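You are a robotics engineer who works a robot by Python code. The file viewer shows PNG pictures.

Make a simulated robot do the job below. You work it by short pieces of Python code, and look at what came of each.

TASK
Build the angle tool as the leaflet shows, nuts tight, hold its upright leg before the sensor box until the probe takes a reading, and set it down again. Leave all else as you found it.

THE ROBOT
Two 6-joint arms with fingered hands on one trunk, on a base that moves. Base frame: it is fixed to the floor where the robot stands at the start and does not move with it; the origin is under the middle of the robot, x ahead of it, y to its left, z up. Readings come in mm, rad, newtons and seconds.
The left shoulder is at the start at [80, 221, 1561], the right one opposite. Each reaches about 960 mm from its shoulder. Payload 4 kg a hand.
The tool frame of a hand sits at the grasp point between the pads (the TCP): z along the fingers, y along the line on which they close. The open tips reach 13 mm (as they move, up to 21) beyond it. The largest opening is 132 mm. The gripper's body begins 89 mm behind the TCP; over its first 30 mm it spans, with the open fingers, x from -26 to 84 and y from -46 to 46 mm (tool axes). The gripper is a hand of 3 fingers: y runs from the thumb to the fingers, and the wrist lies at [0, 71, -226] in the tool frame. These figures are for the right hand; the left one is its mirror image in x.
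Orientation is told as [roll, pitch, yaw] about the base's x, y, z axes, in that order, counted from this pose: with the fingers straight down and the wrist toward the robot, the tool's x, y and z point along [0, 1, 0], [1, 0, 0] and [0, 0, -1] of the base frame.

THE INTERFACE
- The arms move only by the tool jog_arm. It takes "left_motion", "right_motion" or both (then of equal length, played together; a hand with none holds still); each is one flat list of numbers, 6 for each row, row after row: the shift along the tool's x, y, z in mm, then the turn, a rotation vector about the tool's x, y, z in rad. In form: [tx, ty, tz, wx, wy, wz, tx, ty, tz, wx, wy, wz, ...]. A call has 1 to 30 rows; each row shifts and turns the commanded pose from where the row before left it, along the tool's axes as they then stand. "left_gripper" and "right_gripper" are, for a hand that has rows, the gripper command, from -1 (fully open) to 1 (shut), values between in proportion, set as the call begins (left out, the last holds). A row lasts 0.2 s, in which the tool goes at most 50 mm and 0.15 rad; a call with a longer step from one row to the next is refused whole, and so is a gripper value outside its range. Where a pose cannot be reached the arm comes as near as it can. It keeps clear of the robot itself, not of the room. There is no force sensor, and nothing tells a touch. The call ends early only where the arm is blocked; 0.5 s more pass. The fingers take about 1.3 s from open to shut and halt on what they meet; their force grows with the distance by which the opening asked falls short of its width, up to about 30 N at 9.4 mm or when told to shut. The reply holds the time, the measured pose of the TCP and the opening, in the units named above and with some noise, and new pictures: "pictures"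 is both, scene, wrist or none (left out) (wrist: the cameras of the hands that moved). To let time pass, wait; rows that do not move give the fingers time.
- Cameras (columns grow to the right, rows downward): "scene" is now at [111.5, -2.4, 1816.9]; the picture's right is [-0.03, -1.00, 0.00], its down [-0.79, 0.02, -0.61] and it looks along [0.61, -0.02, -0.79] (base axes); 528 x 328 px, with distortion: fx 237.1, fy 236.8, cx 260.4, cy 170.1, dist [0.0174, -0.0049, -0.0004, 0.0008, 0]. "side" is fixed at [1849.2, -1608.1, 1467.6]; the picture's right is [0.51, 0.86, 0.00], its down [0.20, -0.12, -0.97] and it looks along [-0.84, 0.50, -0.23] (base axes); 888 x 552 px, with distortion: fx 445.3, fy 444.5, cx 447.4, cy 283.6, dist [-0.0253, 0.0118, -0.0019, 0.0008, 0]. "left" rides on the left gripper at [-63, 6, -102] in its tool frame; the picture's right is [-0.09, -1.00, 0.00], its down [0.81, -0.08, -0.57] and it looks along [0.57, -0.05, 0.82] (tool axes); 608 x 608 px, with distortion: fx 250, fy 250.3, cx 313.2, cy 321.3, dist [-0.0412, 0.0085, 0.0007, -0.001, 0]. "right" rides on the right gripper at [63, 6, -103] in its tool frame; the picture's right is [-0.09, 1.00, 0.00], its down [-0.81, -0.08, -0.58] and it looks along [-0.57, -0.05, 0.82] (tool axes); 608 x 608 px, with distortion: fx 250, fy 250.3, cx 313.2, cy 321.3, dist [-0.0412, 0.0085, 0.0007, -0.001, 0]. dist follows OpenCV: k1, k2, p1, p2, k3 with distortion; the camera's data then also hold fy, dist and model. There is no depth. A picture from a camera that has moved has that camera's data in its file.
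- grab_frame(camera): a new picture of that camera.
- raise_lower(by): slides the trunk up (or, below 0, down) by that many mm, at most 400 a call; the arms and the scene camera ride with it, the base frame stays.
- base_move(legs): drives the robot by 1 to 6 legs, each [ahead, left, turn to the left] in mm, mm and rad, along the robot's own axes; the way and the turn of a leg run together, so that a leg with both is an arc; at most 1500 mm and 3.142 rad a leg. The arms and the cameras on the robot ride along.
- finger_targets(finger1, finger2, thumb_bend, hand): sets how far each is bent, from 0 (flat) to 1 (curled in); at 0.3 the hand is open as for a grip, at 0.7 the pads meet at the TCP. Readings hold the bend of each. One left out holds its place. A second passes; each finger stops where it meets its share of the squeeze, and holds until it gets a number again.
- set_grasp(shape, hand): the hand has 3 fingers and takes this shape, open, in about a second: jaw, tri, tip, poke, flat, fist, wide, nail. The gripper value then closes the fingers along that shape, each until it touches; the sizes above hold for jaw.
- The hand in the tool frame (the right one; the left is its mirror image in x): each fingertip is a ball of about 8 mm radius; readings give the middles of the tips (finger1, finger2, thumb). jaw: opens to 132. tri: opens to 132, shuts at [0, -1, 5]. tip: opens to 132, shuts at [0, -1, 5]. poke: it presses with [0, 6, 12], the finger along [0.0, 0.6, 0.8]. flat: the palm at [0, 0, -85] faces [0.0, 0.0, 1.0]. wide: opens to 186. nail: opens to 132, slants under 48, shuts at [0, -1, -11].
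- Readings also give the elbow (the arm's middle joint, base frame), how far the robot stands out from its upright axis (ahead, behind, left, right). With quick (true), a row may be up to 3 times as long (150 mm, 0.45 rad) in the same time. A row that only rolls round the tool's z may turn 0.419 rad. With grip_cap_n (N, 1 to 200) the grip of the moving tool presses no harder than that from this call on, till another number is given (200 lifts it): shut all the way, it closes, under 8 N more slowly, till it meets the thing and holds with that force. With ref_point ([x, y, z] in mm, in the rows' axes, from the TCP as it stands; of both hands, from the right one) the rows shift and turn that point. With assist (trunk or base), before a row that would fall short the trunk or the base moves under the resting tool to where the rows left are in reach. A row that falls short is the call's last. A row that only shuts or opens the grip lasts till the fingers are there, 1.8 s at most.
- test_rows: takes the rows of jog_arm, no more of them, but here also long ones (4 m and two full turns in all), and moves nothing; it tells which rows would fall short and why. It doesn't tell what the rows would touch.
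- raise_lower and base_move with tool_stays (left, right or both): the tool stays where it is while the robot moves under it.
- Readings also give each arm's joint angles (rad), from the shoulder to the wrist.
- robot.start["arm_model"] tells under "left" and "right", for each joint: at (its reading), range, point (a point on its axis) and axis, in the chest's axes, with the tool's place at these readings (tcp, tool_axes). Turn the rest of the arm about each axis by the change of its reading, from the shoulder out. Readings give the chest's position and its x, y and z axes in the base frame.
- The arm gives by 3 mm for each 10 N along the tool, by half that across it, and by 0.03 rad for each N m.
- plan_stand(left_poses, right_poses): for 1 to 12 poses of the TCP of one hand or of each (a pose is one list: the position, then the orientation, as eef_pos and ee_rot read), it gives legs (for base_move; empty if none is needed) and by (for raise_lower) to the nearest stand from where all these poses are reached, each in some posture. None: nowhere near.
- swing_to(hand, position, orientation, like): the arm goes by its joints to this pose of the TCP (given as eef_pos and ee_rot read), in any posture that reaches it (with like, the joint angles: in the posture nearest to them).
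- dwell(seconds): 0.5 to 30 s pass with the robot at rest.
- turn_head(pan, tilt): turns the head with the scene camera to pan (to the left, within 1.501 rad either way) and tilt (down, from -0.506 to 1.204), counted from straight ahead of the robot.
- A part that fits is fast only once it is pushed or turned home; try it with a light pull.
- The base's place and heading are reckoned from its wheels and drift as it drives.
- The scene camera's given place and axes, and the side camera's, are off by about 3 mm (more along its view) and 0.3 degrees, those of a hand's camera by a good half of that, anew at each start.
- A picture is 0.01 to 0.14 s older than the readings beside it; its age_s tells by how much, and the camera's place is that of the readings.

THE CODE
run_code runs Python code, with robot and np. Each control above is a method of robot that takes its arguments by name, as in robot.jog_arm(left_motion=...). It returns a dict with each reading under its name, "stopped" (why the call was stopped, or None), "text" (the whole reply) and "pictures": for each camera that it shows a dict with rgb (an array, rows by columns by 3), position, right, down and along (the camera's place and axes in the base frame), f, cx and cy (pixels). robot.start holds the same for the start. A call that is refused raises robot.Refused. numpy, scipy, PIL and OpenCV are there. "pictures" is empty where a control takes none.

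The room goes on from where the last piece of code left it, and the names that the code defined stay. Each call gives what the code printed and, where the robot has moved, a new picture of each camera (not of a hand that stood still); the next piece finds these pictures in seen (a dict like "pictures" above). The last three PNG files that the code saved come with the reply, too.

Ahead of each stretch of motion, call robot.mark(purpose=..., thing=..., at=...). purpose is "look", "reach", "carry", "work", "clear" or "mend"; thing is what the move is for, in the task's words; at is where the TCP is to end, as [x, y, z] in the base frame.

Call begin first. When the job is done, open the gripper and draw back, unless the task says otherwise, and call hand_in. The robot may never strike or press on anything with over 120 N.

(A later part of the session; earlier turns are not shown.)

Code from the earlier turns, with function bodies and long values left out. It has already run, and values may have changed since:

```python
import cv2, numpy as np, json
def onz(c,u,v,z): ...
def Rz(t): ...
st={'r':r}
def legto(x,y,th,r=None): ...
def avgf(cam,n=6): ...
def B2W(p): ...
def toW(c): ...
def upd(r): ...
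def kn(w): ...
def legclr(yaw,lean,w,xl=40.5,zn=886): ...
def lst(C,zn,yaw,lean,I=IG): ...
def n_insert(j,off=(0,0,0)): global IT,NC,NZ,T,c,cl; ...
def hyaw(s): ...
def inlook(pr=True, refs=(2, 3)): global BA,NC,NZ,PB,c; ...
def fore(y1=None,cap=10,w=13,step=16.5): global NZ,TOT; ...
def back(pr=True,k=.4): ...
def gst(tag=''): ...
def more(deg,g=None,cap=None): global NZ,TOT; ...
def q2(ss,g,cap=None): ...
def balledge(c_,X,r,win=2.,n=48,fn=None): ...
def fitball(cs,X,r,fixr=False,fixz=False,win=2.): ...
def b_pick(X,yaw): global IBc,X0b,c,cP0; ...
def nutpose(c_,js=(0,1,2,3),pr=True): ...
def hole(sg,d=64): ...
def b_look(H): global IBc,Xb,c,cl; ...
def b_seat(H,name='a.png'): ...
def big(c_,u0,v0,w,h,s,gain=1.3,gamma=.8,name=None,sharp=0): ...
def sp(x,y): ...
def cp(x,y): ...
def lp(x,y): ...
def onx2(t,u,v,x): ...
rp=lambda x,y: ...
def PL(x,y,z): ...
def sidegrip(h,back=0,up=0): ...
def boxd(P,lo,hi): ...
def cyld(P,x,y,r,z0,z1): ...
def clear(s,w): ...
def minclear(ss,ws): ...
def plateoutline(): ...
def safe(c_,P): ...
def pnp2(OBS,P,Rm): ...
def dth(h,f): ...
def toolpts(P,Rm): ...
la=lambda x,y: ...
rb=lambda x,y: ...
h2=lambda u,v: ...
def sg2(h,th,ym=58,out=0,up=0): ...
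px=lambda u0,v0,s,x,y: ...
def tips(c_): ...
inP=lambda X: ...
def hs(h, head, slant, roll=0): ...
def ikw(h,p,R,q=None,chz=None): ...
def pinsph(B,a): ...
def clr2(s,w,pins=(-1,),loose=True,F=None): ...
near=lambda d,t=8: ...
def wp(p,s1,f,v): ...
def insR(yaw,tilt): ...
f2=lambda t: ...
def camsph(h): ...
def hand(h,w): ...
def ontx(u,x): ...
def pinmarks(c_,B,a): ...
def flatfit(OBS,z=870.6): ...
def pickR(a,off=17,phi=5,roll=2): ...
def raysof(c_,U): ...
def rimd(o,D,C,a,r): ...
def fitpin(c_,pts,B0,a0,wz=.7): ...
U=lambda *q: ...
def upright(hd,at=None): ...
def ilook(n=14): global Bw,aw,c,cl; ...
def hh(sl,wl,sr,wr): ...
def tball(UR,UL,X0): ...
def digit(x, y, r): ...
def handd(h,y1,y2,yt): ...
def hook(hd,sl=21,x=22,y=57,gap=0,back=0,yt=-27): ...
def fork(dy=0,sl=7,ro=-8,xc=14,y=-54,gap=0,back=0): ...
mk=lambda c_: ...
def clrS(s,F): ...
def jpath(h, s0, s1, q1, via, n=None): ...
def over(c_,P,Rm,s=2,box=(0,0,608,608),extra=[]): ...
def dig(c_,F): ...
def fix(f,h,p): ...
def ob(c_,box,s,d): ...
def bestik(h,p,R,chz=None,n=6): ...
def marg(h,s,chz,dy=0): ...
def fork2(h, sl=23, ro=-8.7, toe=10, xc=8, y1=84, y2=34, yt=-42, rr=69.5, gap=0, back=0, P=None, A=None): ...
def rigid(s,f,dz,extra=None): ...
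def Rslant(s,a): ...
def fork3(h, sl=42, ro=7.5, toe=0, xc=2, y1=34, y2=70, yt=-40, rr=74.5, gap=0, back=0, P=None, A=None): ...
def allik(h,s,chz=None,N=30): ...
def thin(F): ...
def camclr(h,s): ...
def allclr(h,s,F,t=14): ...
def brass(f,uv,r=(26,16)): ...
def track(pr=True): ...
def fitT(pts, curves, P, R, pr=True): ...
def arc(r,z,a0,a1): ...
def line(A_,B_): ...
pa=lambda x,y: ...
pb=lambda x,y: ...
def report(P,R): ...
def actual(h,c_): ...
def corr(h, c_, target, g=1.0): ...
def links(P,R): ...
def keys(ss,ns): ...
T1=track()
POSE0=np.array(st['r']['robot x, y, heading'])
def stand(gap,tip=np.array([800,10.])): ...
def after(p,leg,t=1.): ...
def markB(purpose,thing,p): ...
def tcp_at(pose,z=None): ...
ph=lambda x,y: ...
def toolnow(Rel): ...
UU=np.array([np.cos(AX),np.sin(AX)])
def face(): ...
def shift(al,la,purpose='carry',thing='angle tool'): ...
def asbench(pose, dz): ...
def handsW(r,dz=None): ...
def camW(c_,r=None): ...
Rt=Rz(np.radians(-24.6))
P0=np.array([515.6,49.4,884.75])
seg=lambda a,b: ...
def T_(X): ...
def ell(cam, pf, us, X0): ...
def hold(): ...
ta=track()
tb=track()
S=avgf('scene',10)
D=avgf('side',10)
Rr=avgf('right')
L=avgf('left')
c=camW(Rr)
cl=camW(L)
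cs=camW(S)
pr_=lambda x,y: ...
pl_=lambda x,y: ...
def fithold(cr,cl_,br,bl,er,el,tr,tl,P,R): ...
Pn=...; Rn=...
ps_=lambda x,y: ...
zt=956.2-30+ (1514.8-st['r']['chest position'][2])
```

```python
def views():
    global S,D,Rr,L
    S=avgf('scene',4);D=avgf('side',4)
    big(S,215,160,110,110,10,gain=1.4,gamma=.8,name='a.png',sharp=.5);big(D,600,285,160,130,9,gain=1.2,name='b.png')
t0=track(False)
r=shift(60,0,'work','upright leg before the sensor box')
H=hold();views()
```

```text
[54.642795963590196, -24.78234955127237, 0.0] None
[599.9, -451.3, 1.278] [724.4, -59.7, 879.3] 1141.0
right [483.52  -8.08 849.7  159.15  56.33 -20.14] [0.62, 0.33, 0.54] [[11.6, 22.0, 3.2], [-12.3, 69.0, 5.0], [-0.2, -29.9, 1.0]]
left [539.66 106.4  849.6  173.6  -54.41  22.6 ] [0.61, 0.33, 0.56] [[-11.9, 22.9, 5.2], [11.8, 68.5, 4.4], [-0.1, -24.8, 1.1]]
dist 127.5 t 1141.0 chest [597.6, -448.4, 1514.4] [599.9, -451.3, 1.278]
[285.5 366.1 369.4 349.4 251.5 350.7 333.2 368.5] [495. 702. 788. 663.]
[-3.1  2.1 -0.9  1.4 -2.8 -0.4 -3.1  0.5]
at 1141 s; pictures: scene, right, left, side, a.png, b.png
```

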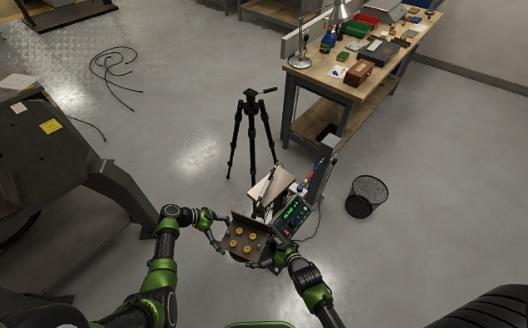

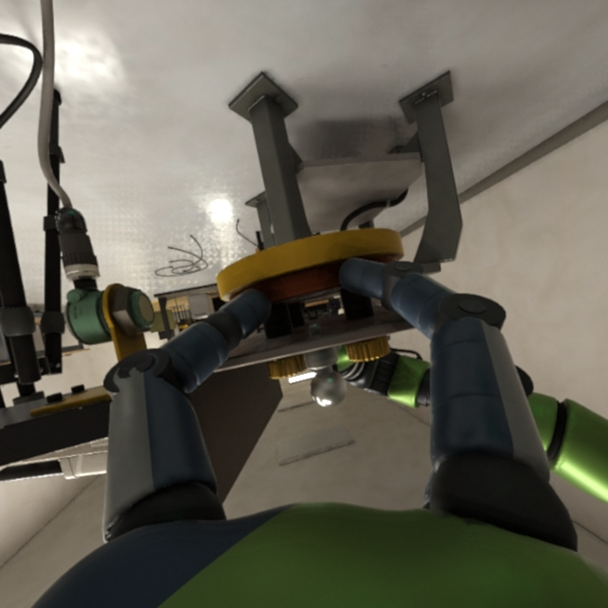

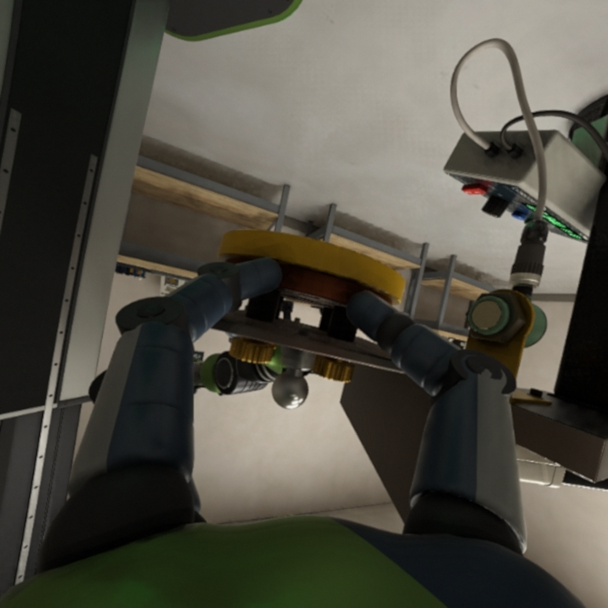

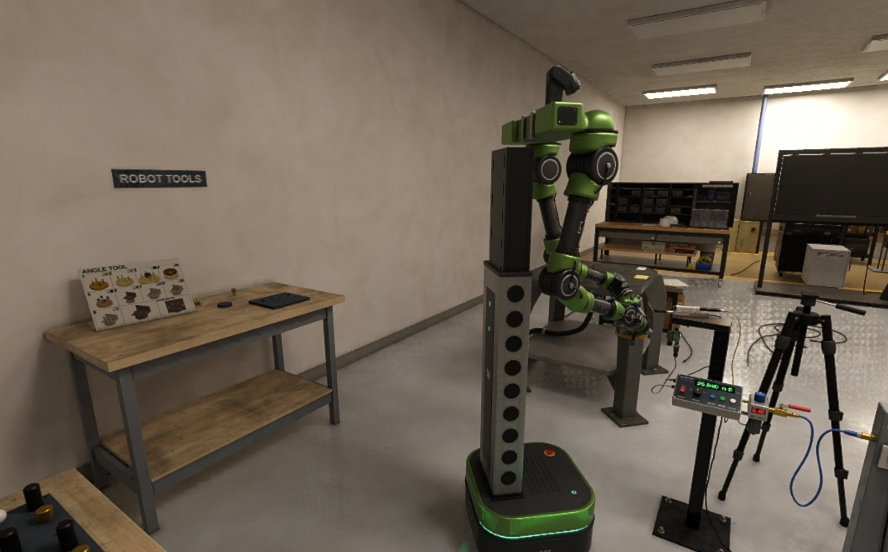

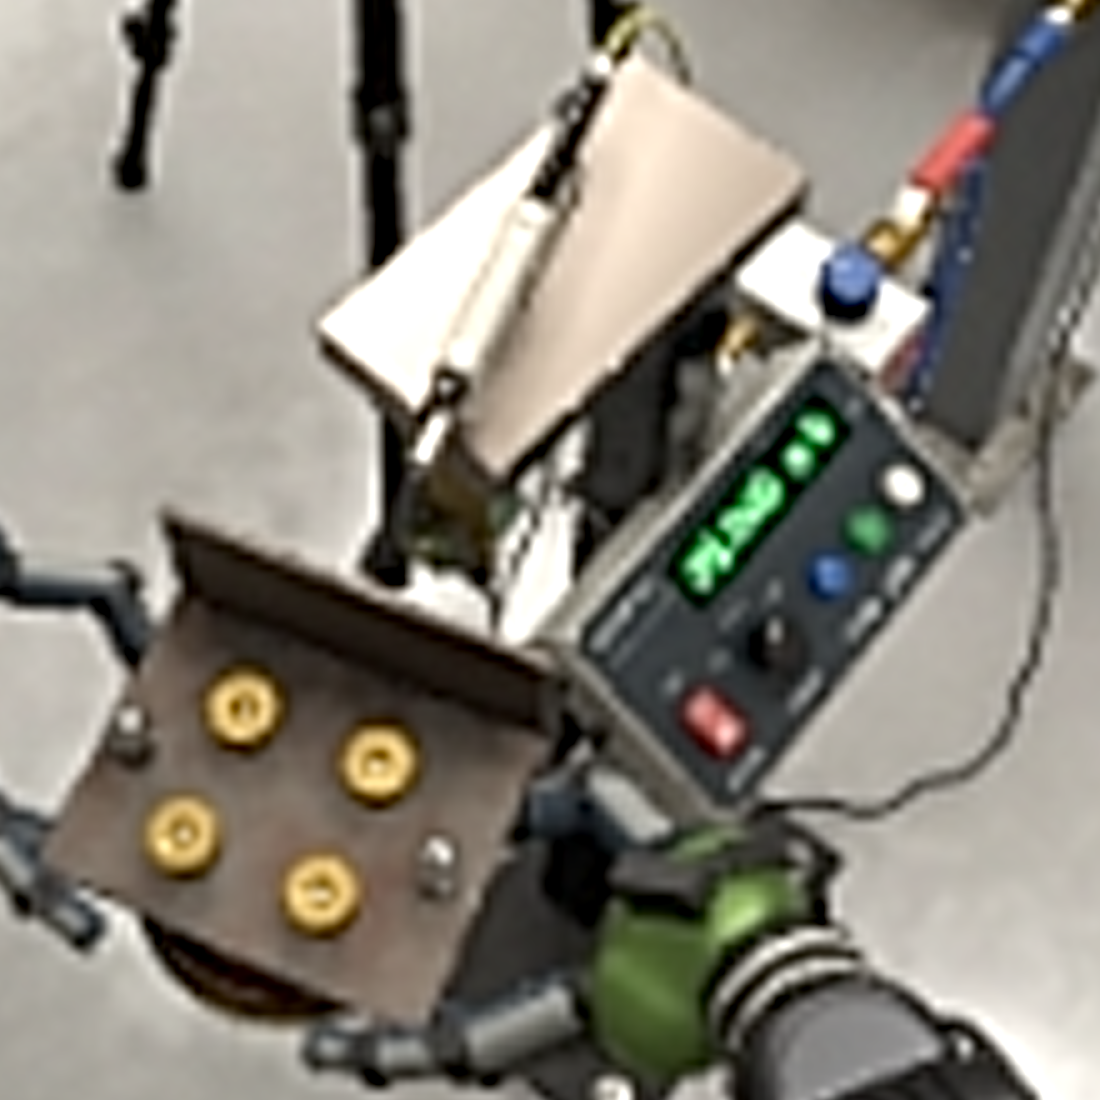

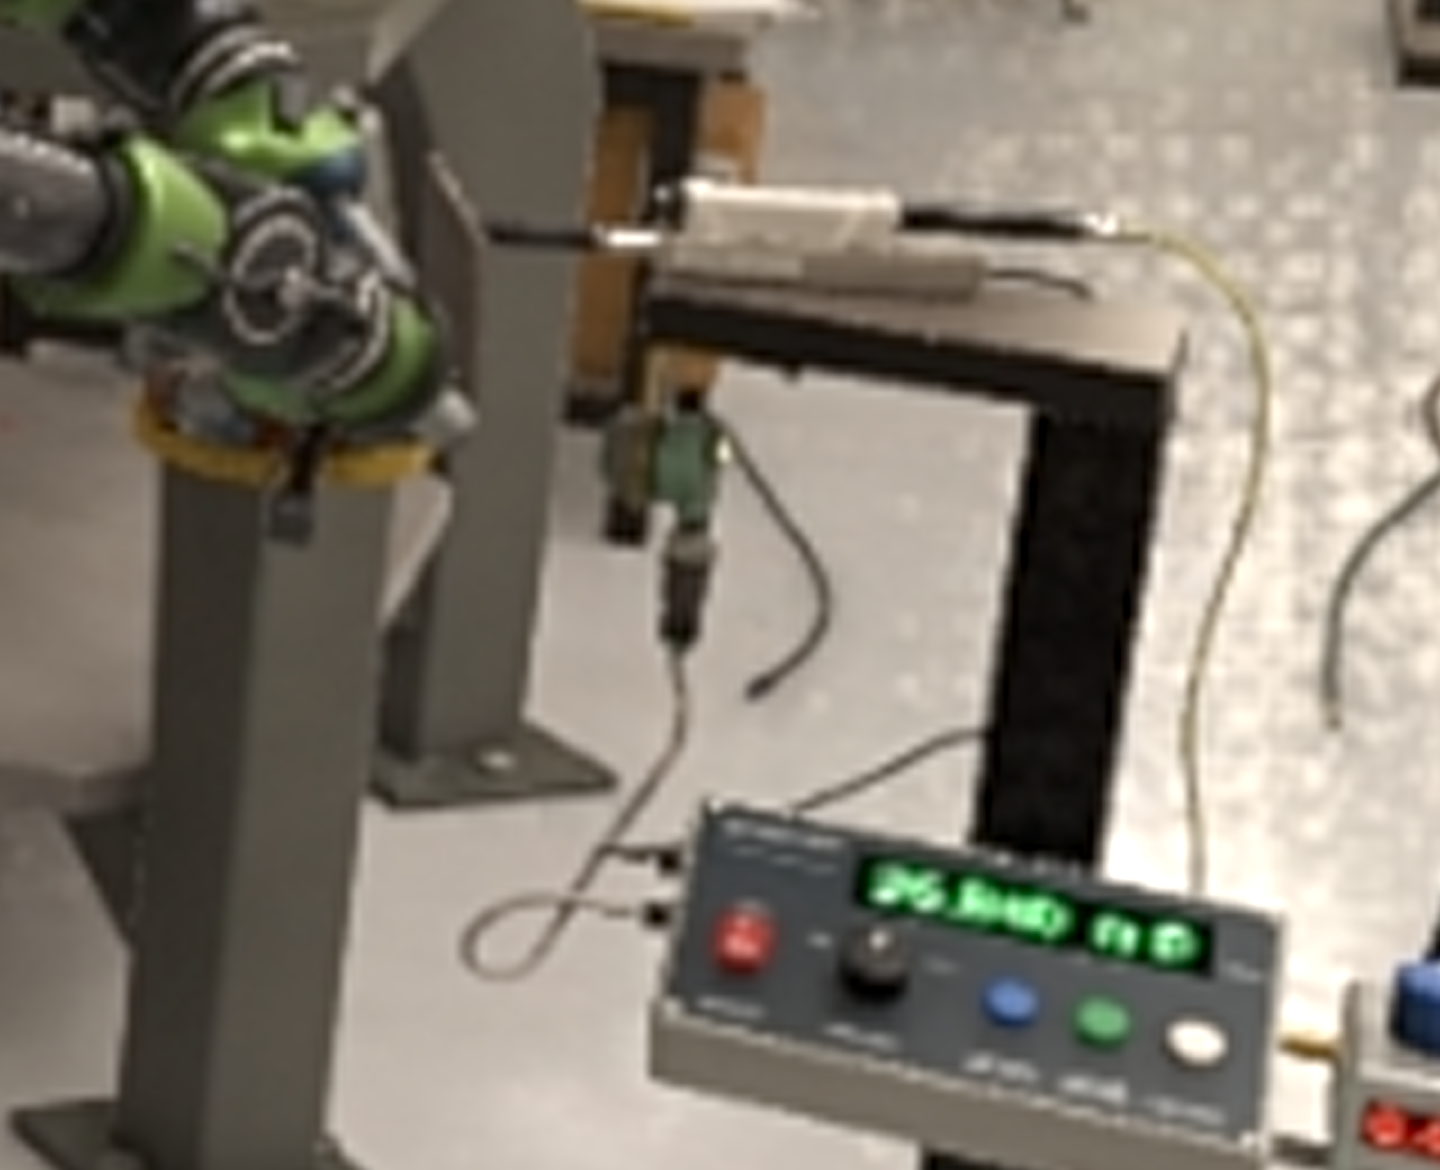

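```python
markB('work','upright leg before the sensor box',st['r']['right_eef_pos'])
r=upd(robot.dwell(seconds=2));H=hold();views()
```

```text
right [483.33  -6.05 849.   159.28  56.7  -19.7 ] [0.64, 0.33, 0.52] [[12.4, 18.4, 4.6], [-12.3, 69.0, 5.0], [0.0, -30.5, 0.6]]
left [541.3  107.21 849.3  172.8  -54.44  23.23] [0.62, 0.33, 0.56] [[-12.3, 21.8, 4.9], [11.8, 68.5, 4.4], [-0.2, -23.4, 0.5]]
dist 127.2 t 1143.3 chest [599.3, -446.4, 1515.2] [600.0, -451.2, 1.278]
[282.8 366.2 366.  348.4 252.1 350.1 333.9 368.4] [515. 699. 770. 644.]
[-5.8  2.2 -4.3  0.4 -2.2 -0.9 -2.5  0.5]
at 1143 s; pictures: scene, side, a.png, b.png
```

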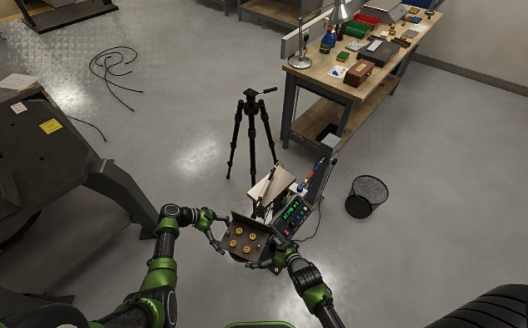

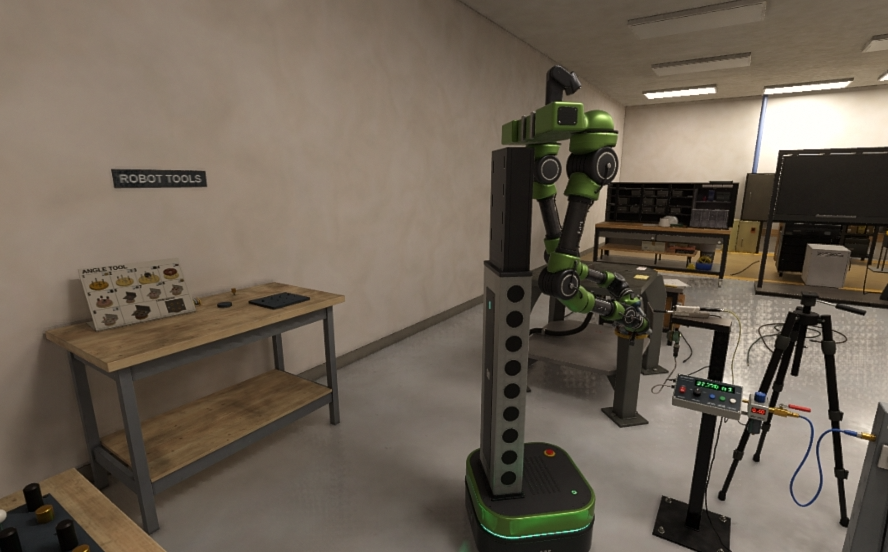

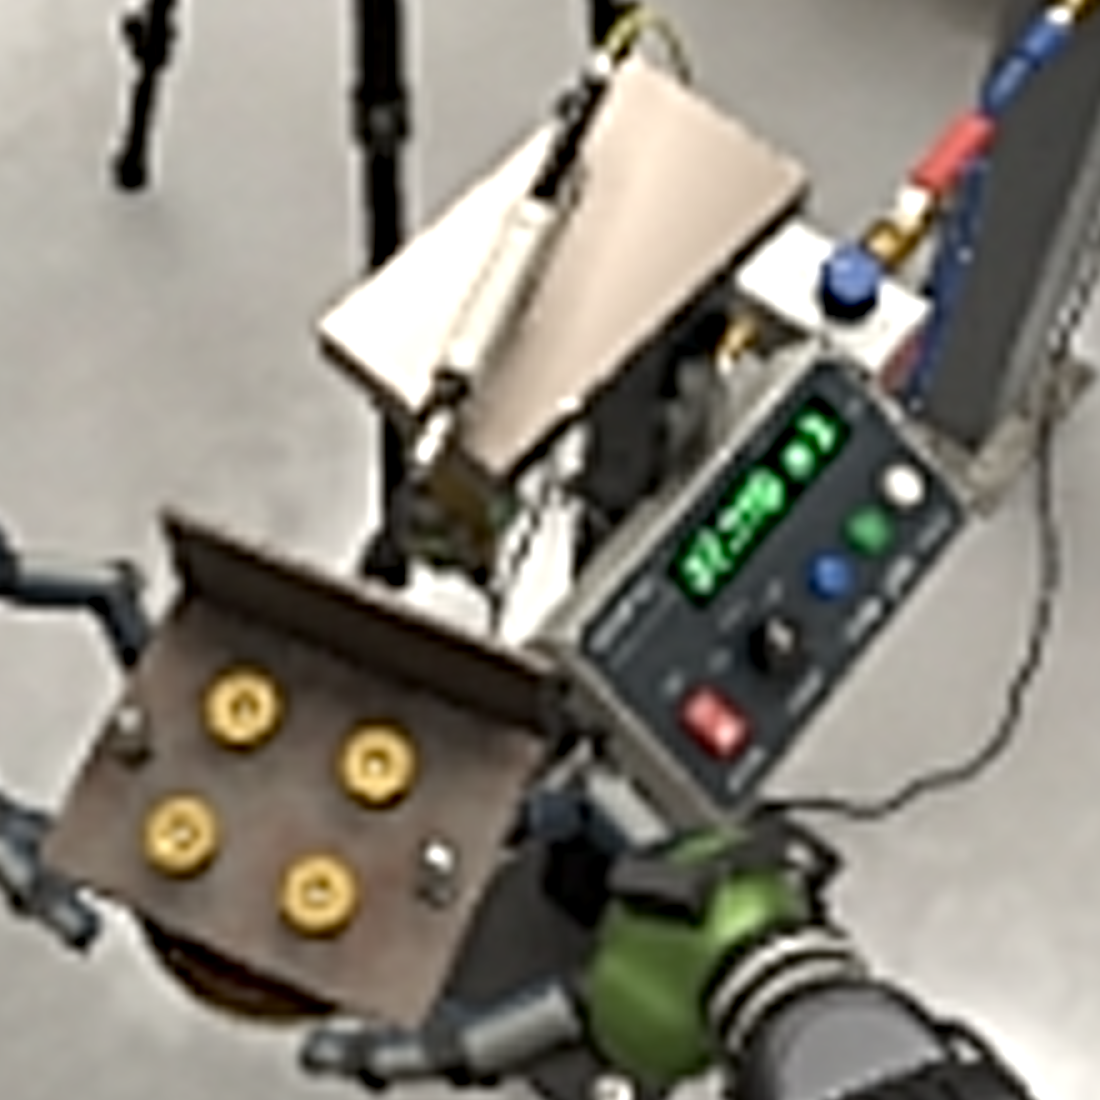

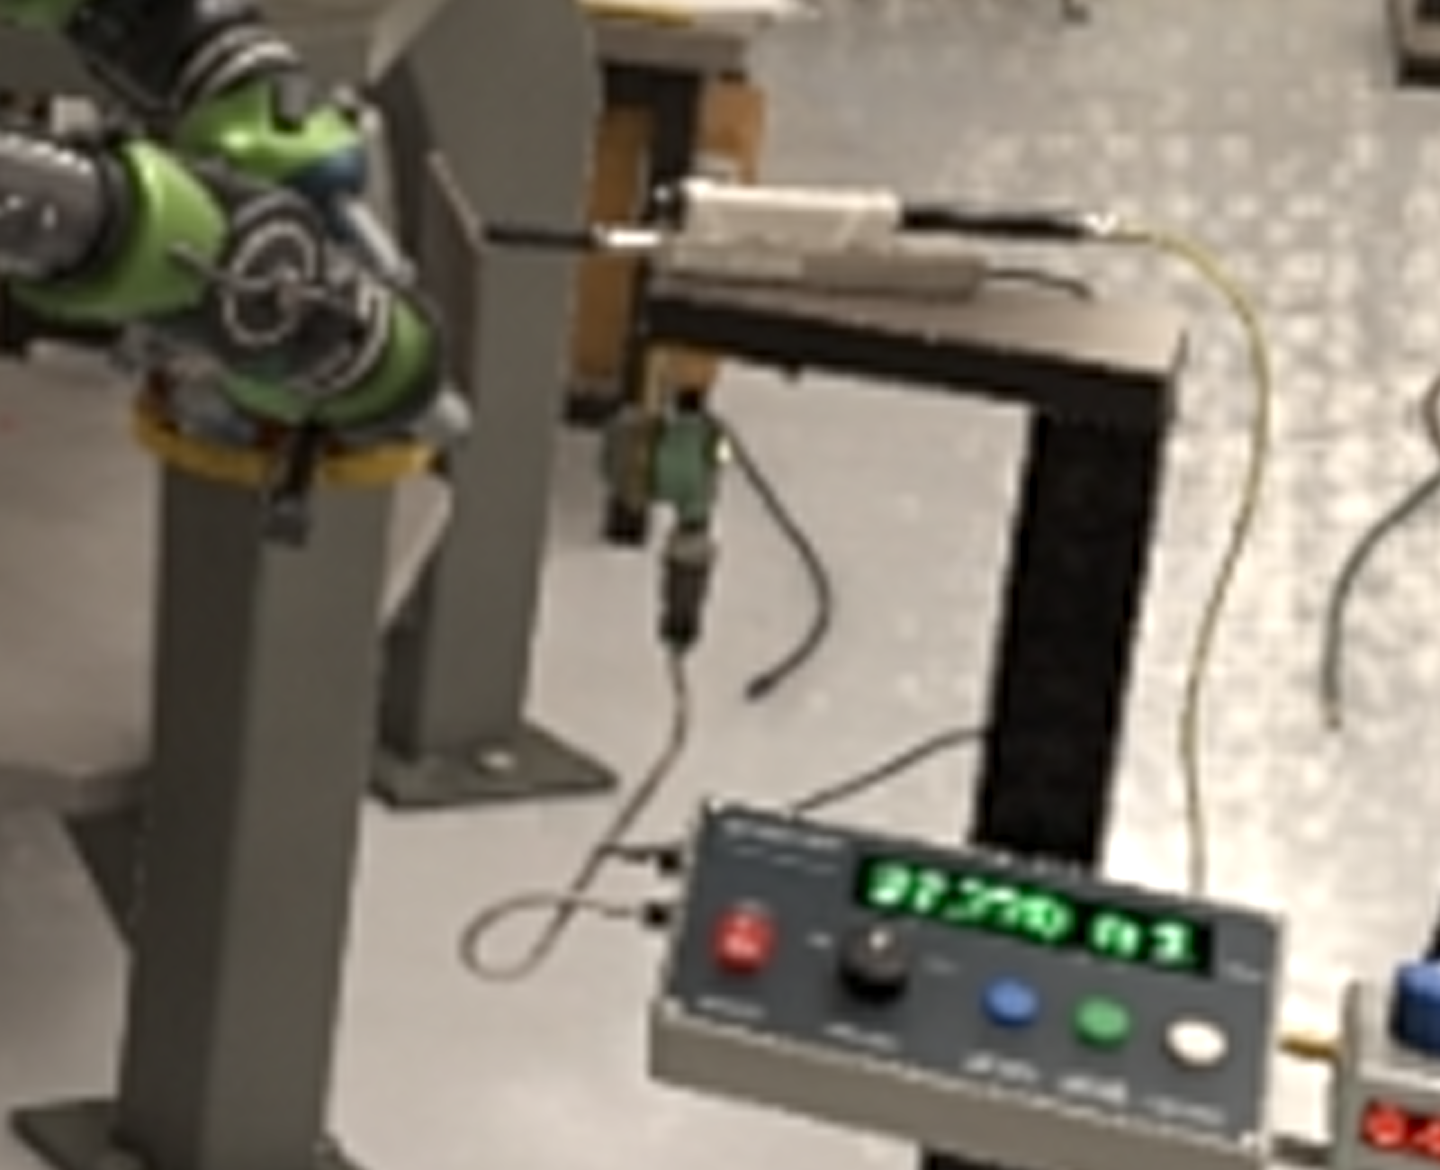

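```python
p=np.array(st['r']['robot x, y, heading'])
q1=p+np.r_[-180*UU,0]
PRE=after(after(POSE0,[-100,0,0]),[-160,0,-.15]);print(q1,PRE)
l1=legto(*q1);l2=legto(*PRE,r={'robot x, y, heading':q1});print(l1,l2)
qh=after(q1,l2,.4)
markB('carry','angle tool',tcp_at(qh))
r=robot.base_move(legs=[l1,[x*.4 for x in l2]]);upd(r);H=hold()
D=avgf('side',4);big(D,600,285,160,130,9,gain=1.2,name='b.png')
```

```text
[ 481.91 -587.05    1.28] [  115.69 -1016.88    -2.8 ]
[-164.15069102497816, 73.85492966635435, 0.0] [-37.225658749525145, 697.2754516030883, 2.2091853071795864]
right [488.31 -11.01 848.3  159.38  56.43 -19.73] [0.62, 0.33, 0.54] [[11.8, 22.1, 4.0], [-12.3, 69.0, 5.0], [-0.1, -27.6, 0.3]]
left [543.68 103.64 848.6  173.57 -54.5   23.25] [0.61, 0.33, 0.57] [[-11.5, 23.0, 4.8], [11.8, 68.5, 4.4], [-0.1, -22.4, -0.4]]
dist 127.3 t 1155.6 chest [216.8, -630.3, 1516.1] [217.7, -637.4, 2.118]
[288.6 366.5 370.5 350.  250.3 349.7 332.1 368.4] [604. 720. 745. 635.]
[ 0.   2.5  0.2  2.  -4.  -1.4 -4.2  0.4]
at 1156 s; pictures: scene, right, left, side, b.png
```

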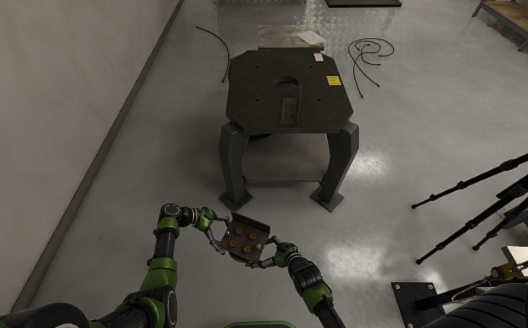

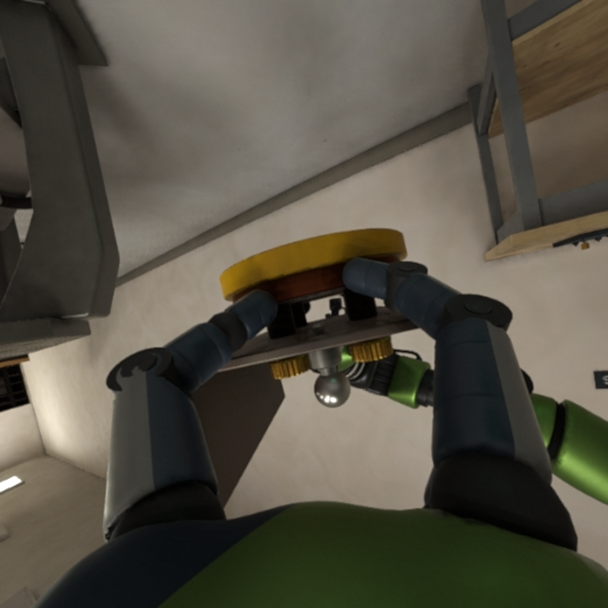

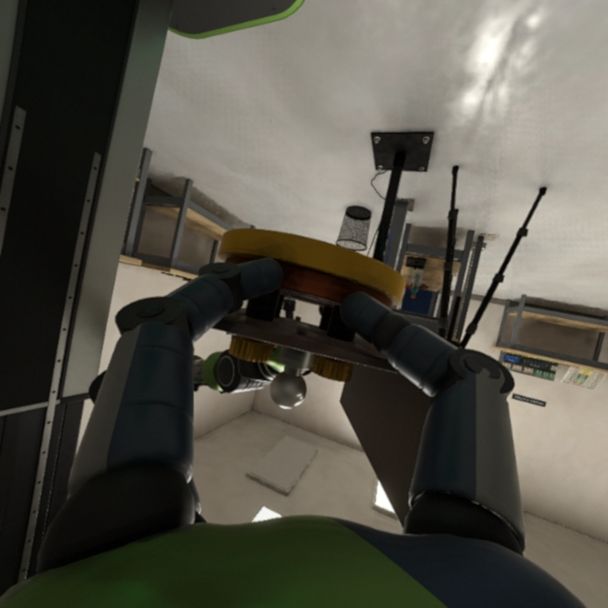

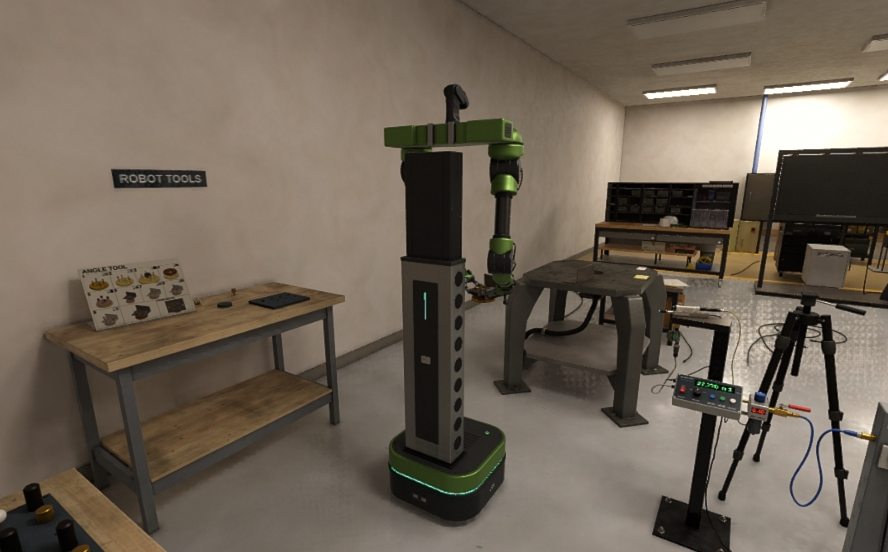

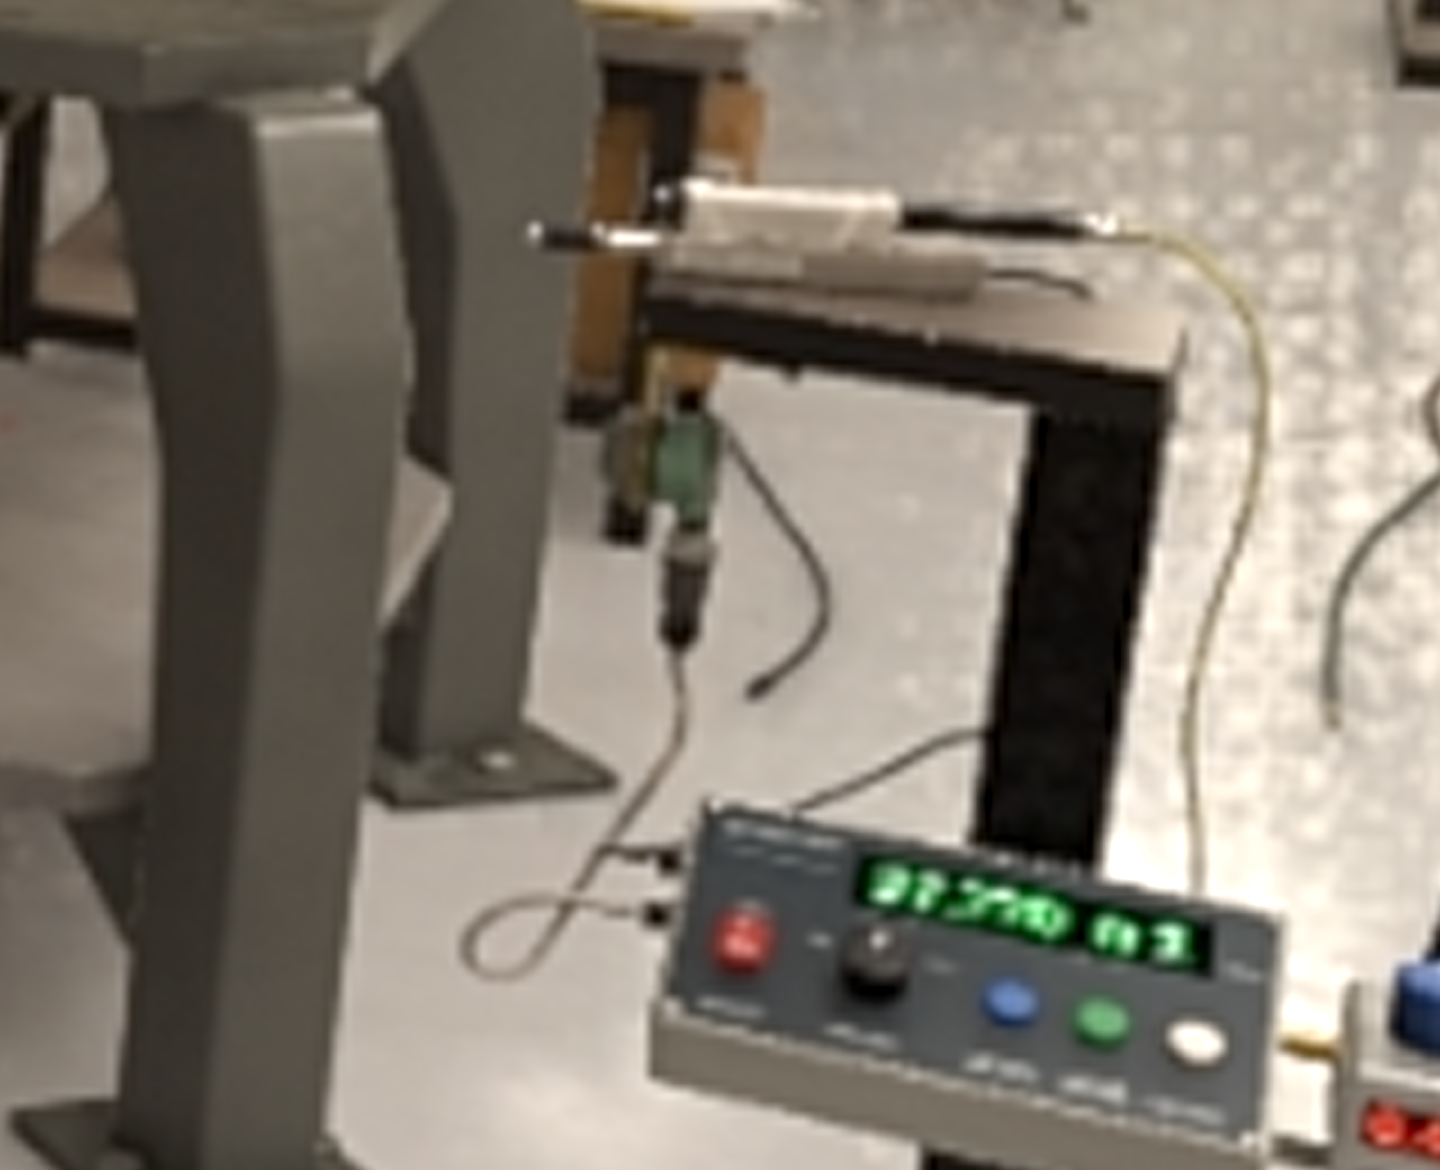

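```python
l=legto(*PRE);print(l)
markB('carry','angle tool',tcp_at(PRE))
r=robot.base_move(legs=[l]);upd(r);H=hold()
S=avgf('scene',8);big(S,0,0,528,328,3,gain=1.3,gamma=.8,name='a.png')
```

```text
[-32.46319477317669, 424.1689784404611, 1.3691853071795865]
['cut short: leg 1']
right [481.94  -6.66 849.2  159.43  56.86 -19.34] [0.63, 0.33, 0.53] [[11.7, 20.3, 4.5], [-12.3, 69.0, 5.0], [0.7, -27.1, -0.8]]
left [539.14 104.83 849.4  173.2  -54.98  23.43] [0.61, 0.33, 0.59] [[-12.0, 24.4, 4.7], [11.8, 68.5, 4.4], [0.2, -16.9, -3.8]]
dist 125.3 t 1160.3 chest [114.9, -1006.5, 1516.3] [116.4, -1007.9, -2.824]
[287.  366.9 368.3 349.  248.5 349.3 330.9 368.7] [664. 778. 679. 615.]
[-1.6  2.9 -2.   1.  -5.8 -1.8 -5.4  0.7]
at 1160 s; pictures: scene, right, left, side, a.png
```

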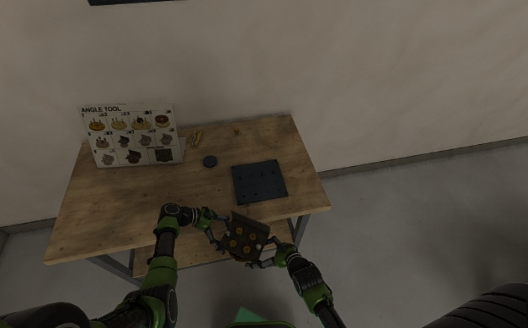

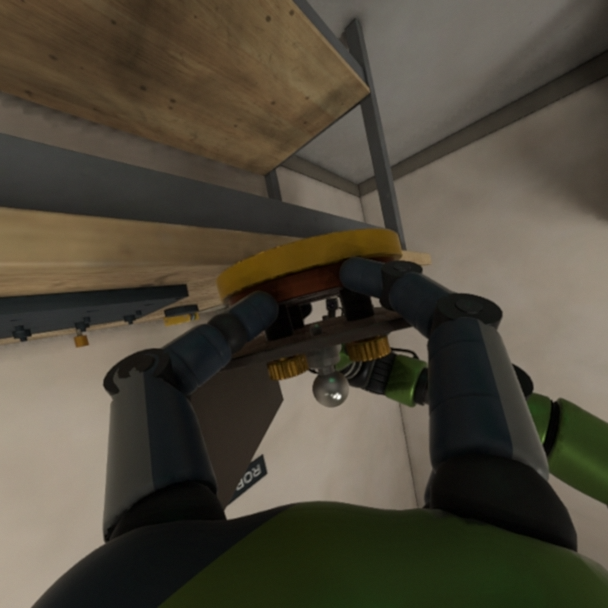

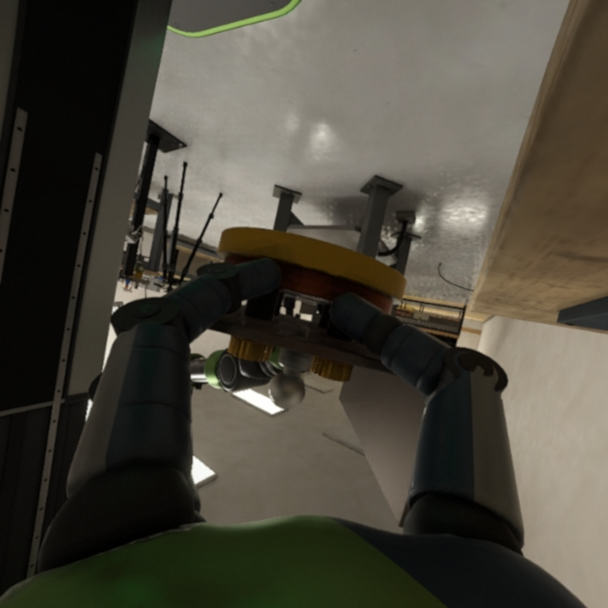

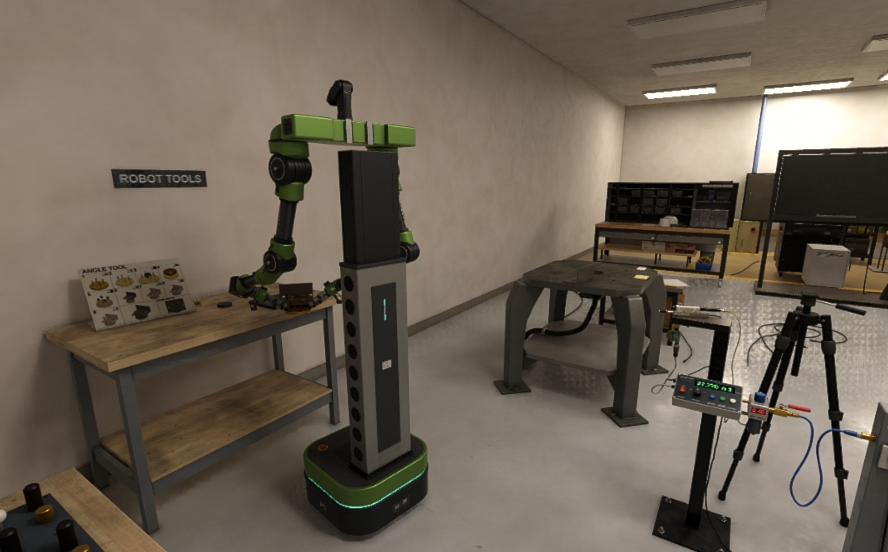

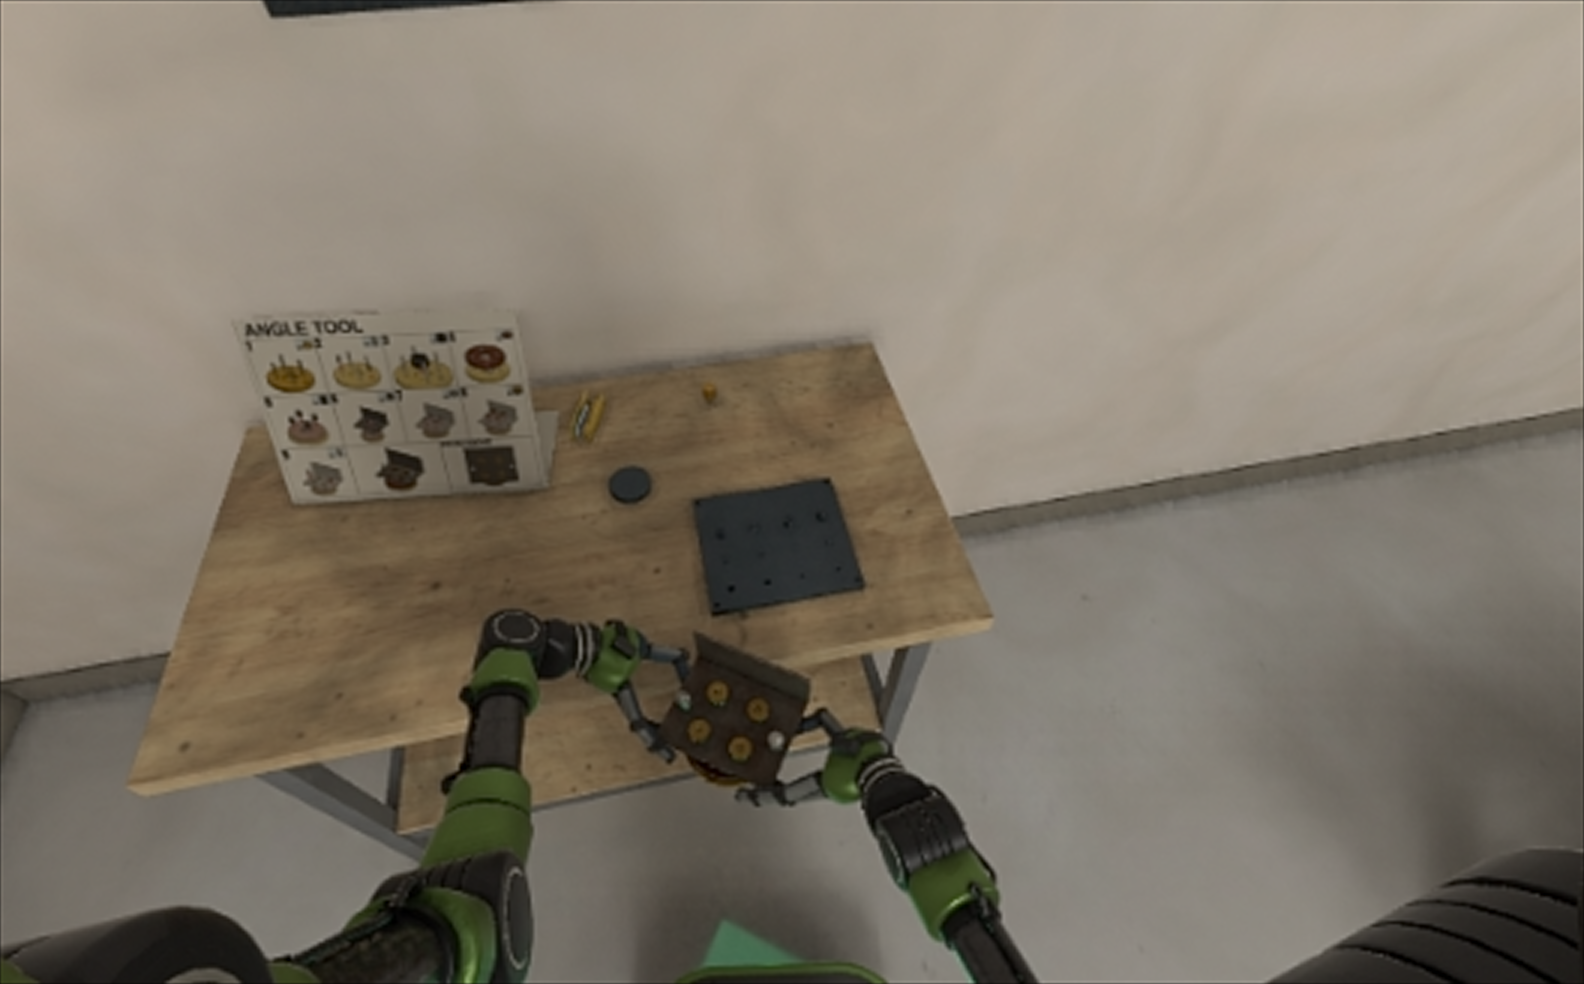

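```python
print(st['r']['text'])
for h in ('right','left'):
    print(robot.test_rows(**{h+'_motion':[0,0,600,0,0,0]})['text'])
Rr=avgf('right');L=avgf('left')
c=camW(Rr);cl=camW(L);c['hand']='right';cl['hand']='left'
big(c,150,200,320,320,4,gain=2.6,gamma=.7,name='a.png');big(cl,160,200,320,320,4,gain=2.6,gamma=.7,name='b.png')
s=toW(S)
for n,u,z in [('board NL',(712,613),836),('board FL',(694,499),836),('board FR',(830,479),836),('board NR',(863,585),836),('rest',(630,482),835),('bench R',(993,617),820.3),('bench L',(128,783),820.3),('bench FR',(873,344),820.3)]: print(n,onz(s,*px(0,0,3,*u),z).round(1))
print(B2W(np.r_[st['r']['robot x, y, heading'][:2],0]))
```

```text
time: 1160.3
left_eef_pos: [-293.3, -1255.0, 880.9]
left_ee_rot: [1.011, -0.13, -0.087]
left_grip_width: 27.8
left_shape: fingers
left_bend: [0.61, 0.33, 0.59]
left_fingertips: [[-12.0, 24.4, 4.7], [11.8, 68.5, 4.4], [0.2, -16.9, -3.8]]
left_joint angles: [0.201, 0.187, 0.0, 1.065, 1.114, -1.311, 2.634]
left_elbow: [20.6, -1291.6, 1155.6]
right_eef_pos: [-273.9, -1131.2, 880.7]
right_ee_rot: [-1.024, -0.125, -0.154]
right_grip_width: 34.1
right_shape: fingers
right_bend: [0.63, 0.33, 0.53]
right_fingertips: [[11.7, 20.3, 4.5], [-12.3, 69.0, 5.0], [0.7, -27.1, -0.8]]
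right_joint angles: [-0.353, -0.391, 0.0, 1.625, 0.054, -0.155, -1.902]
right_elbow: [55.9, -753.1, 1155.7]
trunk travel left (down, up): [-768.0, 72.0]
robot x, y, heading: [116.4, -1007.9, -2.824]
stands out: [568.0, 290.0, 368.0, 325.0]
chest position: [114.9, -1006.5, 1516.3]
chest axes: [[-0.9494, -0.3141, -0.0034], [0.3141, -0.9494, -0.0003], [-0.0032, -0.0013, 1.0]]
head pan, tilt: [-0.031, 0.915]
cut short: leg 1
right hand would fall short: row 1 (row 1: the arm is stretched; short by 381.0 mm and 0.0 rad; the last pose is in reach with the trunk moved by -600.0 mm; with assist the robot looks for a place from which the rows are in reach)
right fingertips at the last pose, as now bent (base frame): [[-321.0, -1655.0, 577.0], [-278.0, -1675.0, 603.0], [-370.0, -1648.0, 585.0]]
left hand would fall short: row 1 (row 1: the arm is stretched; short by 340.0 mm and 0.0 rad; the last pose is in reach with the trunk moved by -450.0 mm; with assist the robot looks for a place from which the rows are in reach)
left fingertips at the last pose, as now bent (base frame): [[-179.0, -741.0, 557.0], [-137.0, -731.0, 583.0], [-222.0, -737.0, 566.0]]
board NL [448.6 -25.5 836. ]
board FL [670.1 -28.  836. ]
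board FR [ 665.7 -262.   836. ]
board NR [ 449.3 -259.2  836. ]
rest [730.3  74.1 835. ]
bench R [ 363.8 -439.4  820.3]
bench L [366.9 748.1 820.3]
bench FR [1010.6 -441.   820.3]
[-191.63    3.18    0.  ]
at 1160 s; pictures: scene, side, a.png, b.png
```

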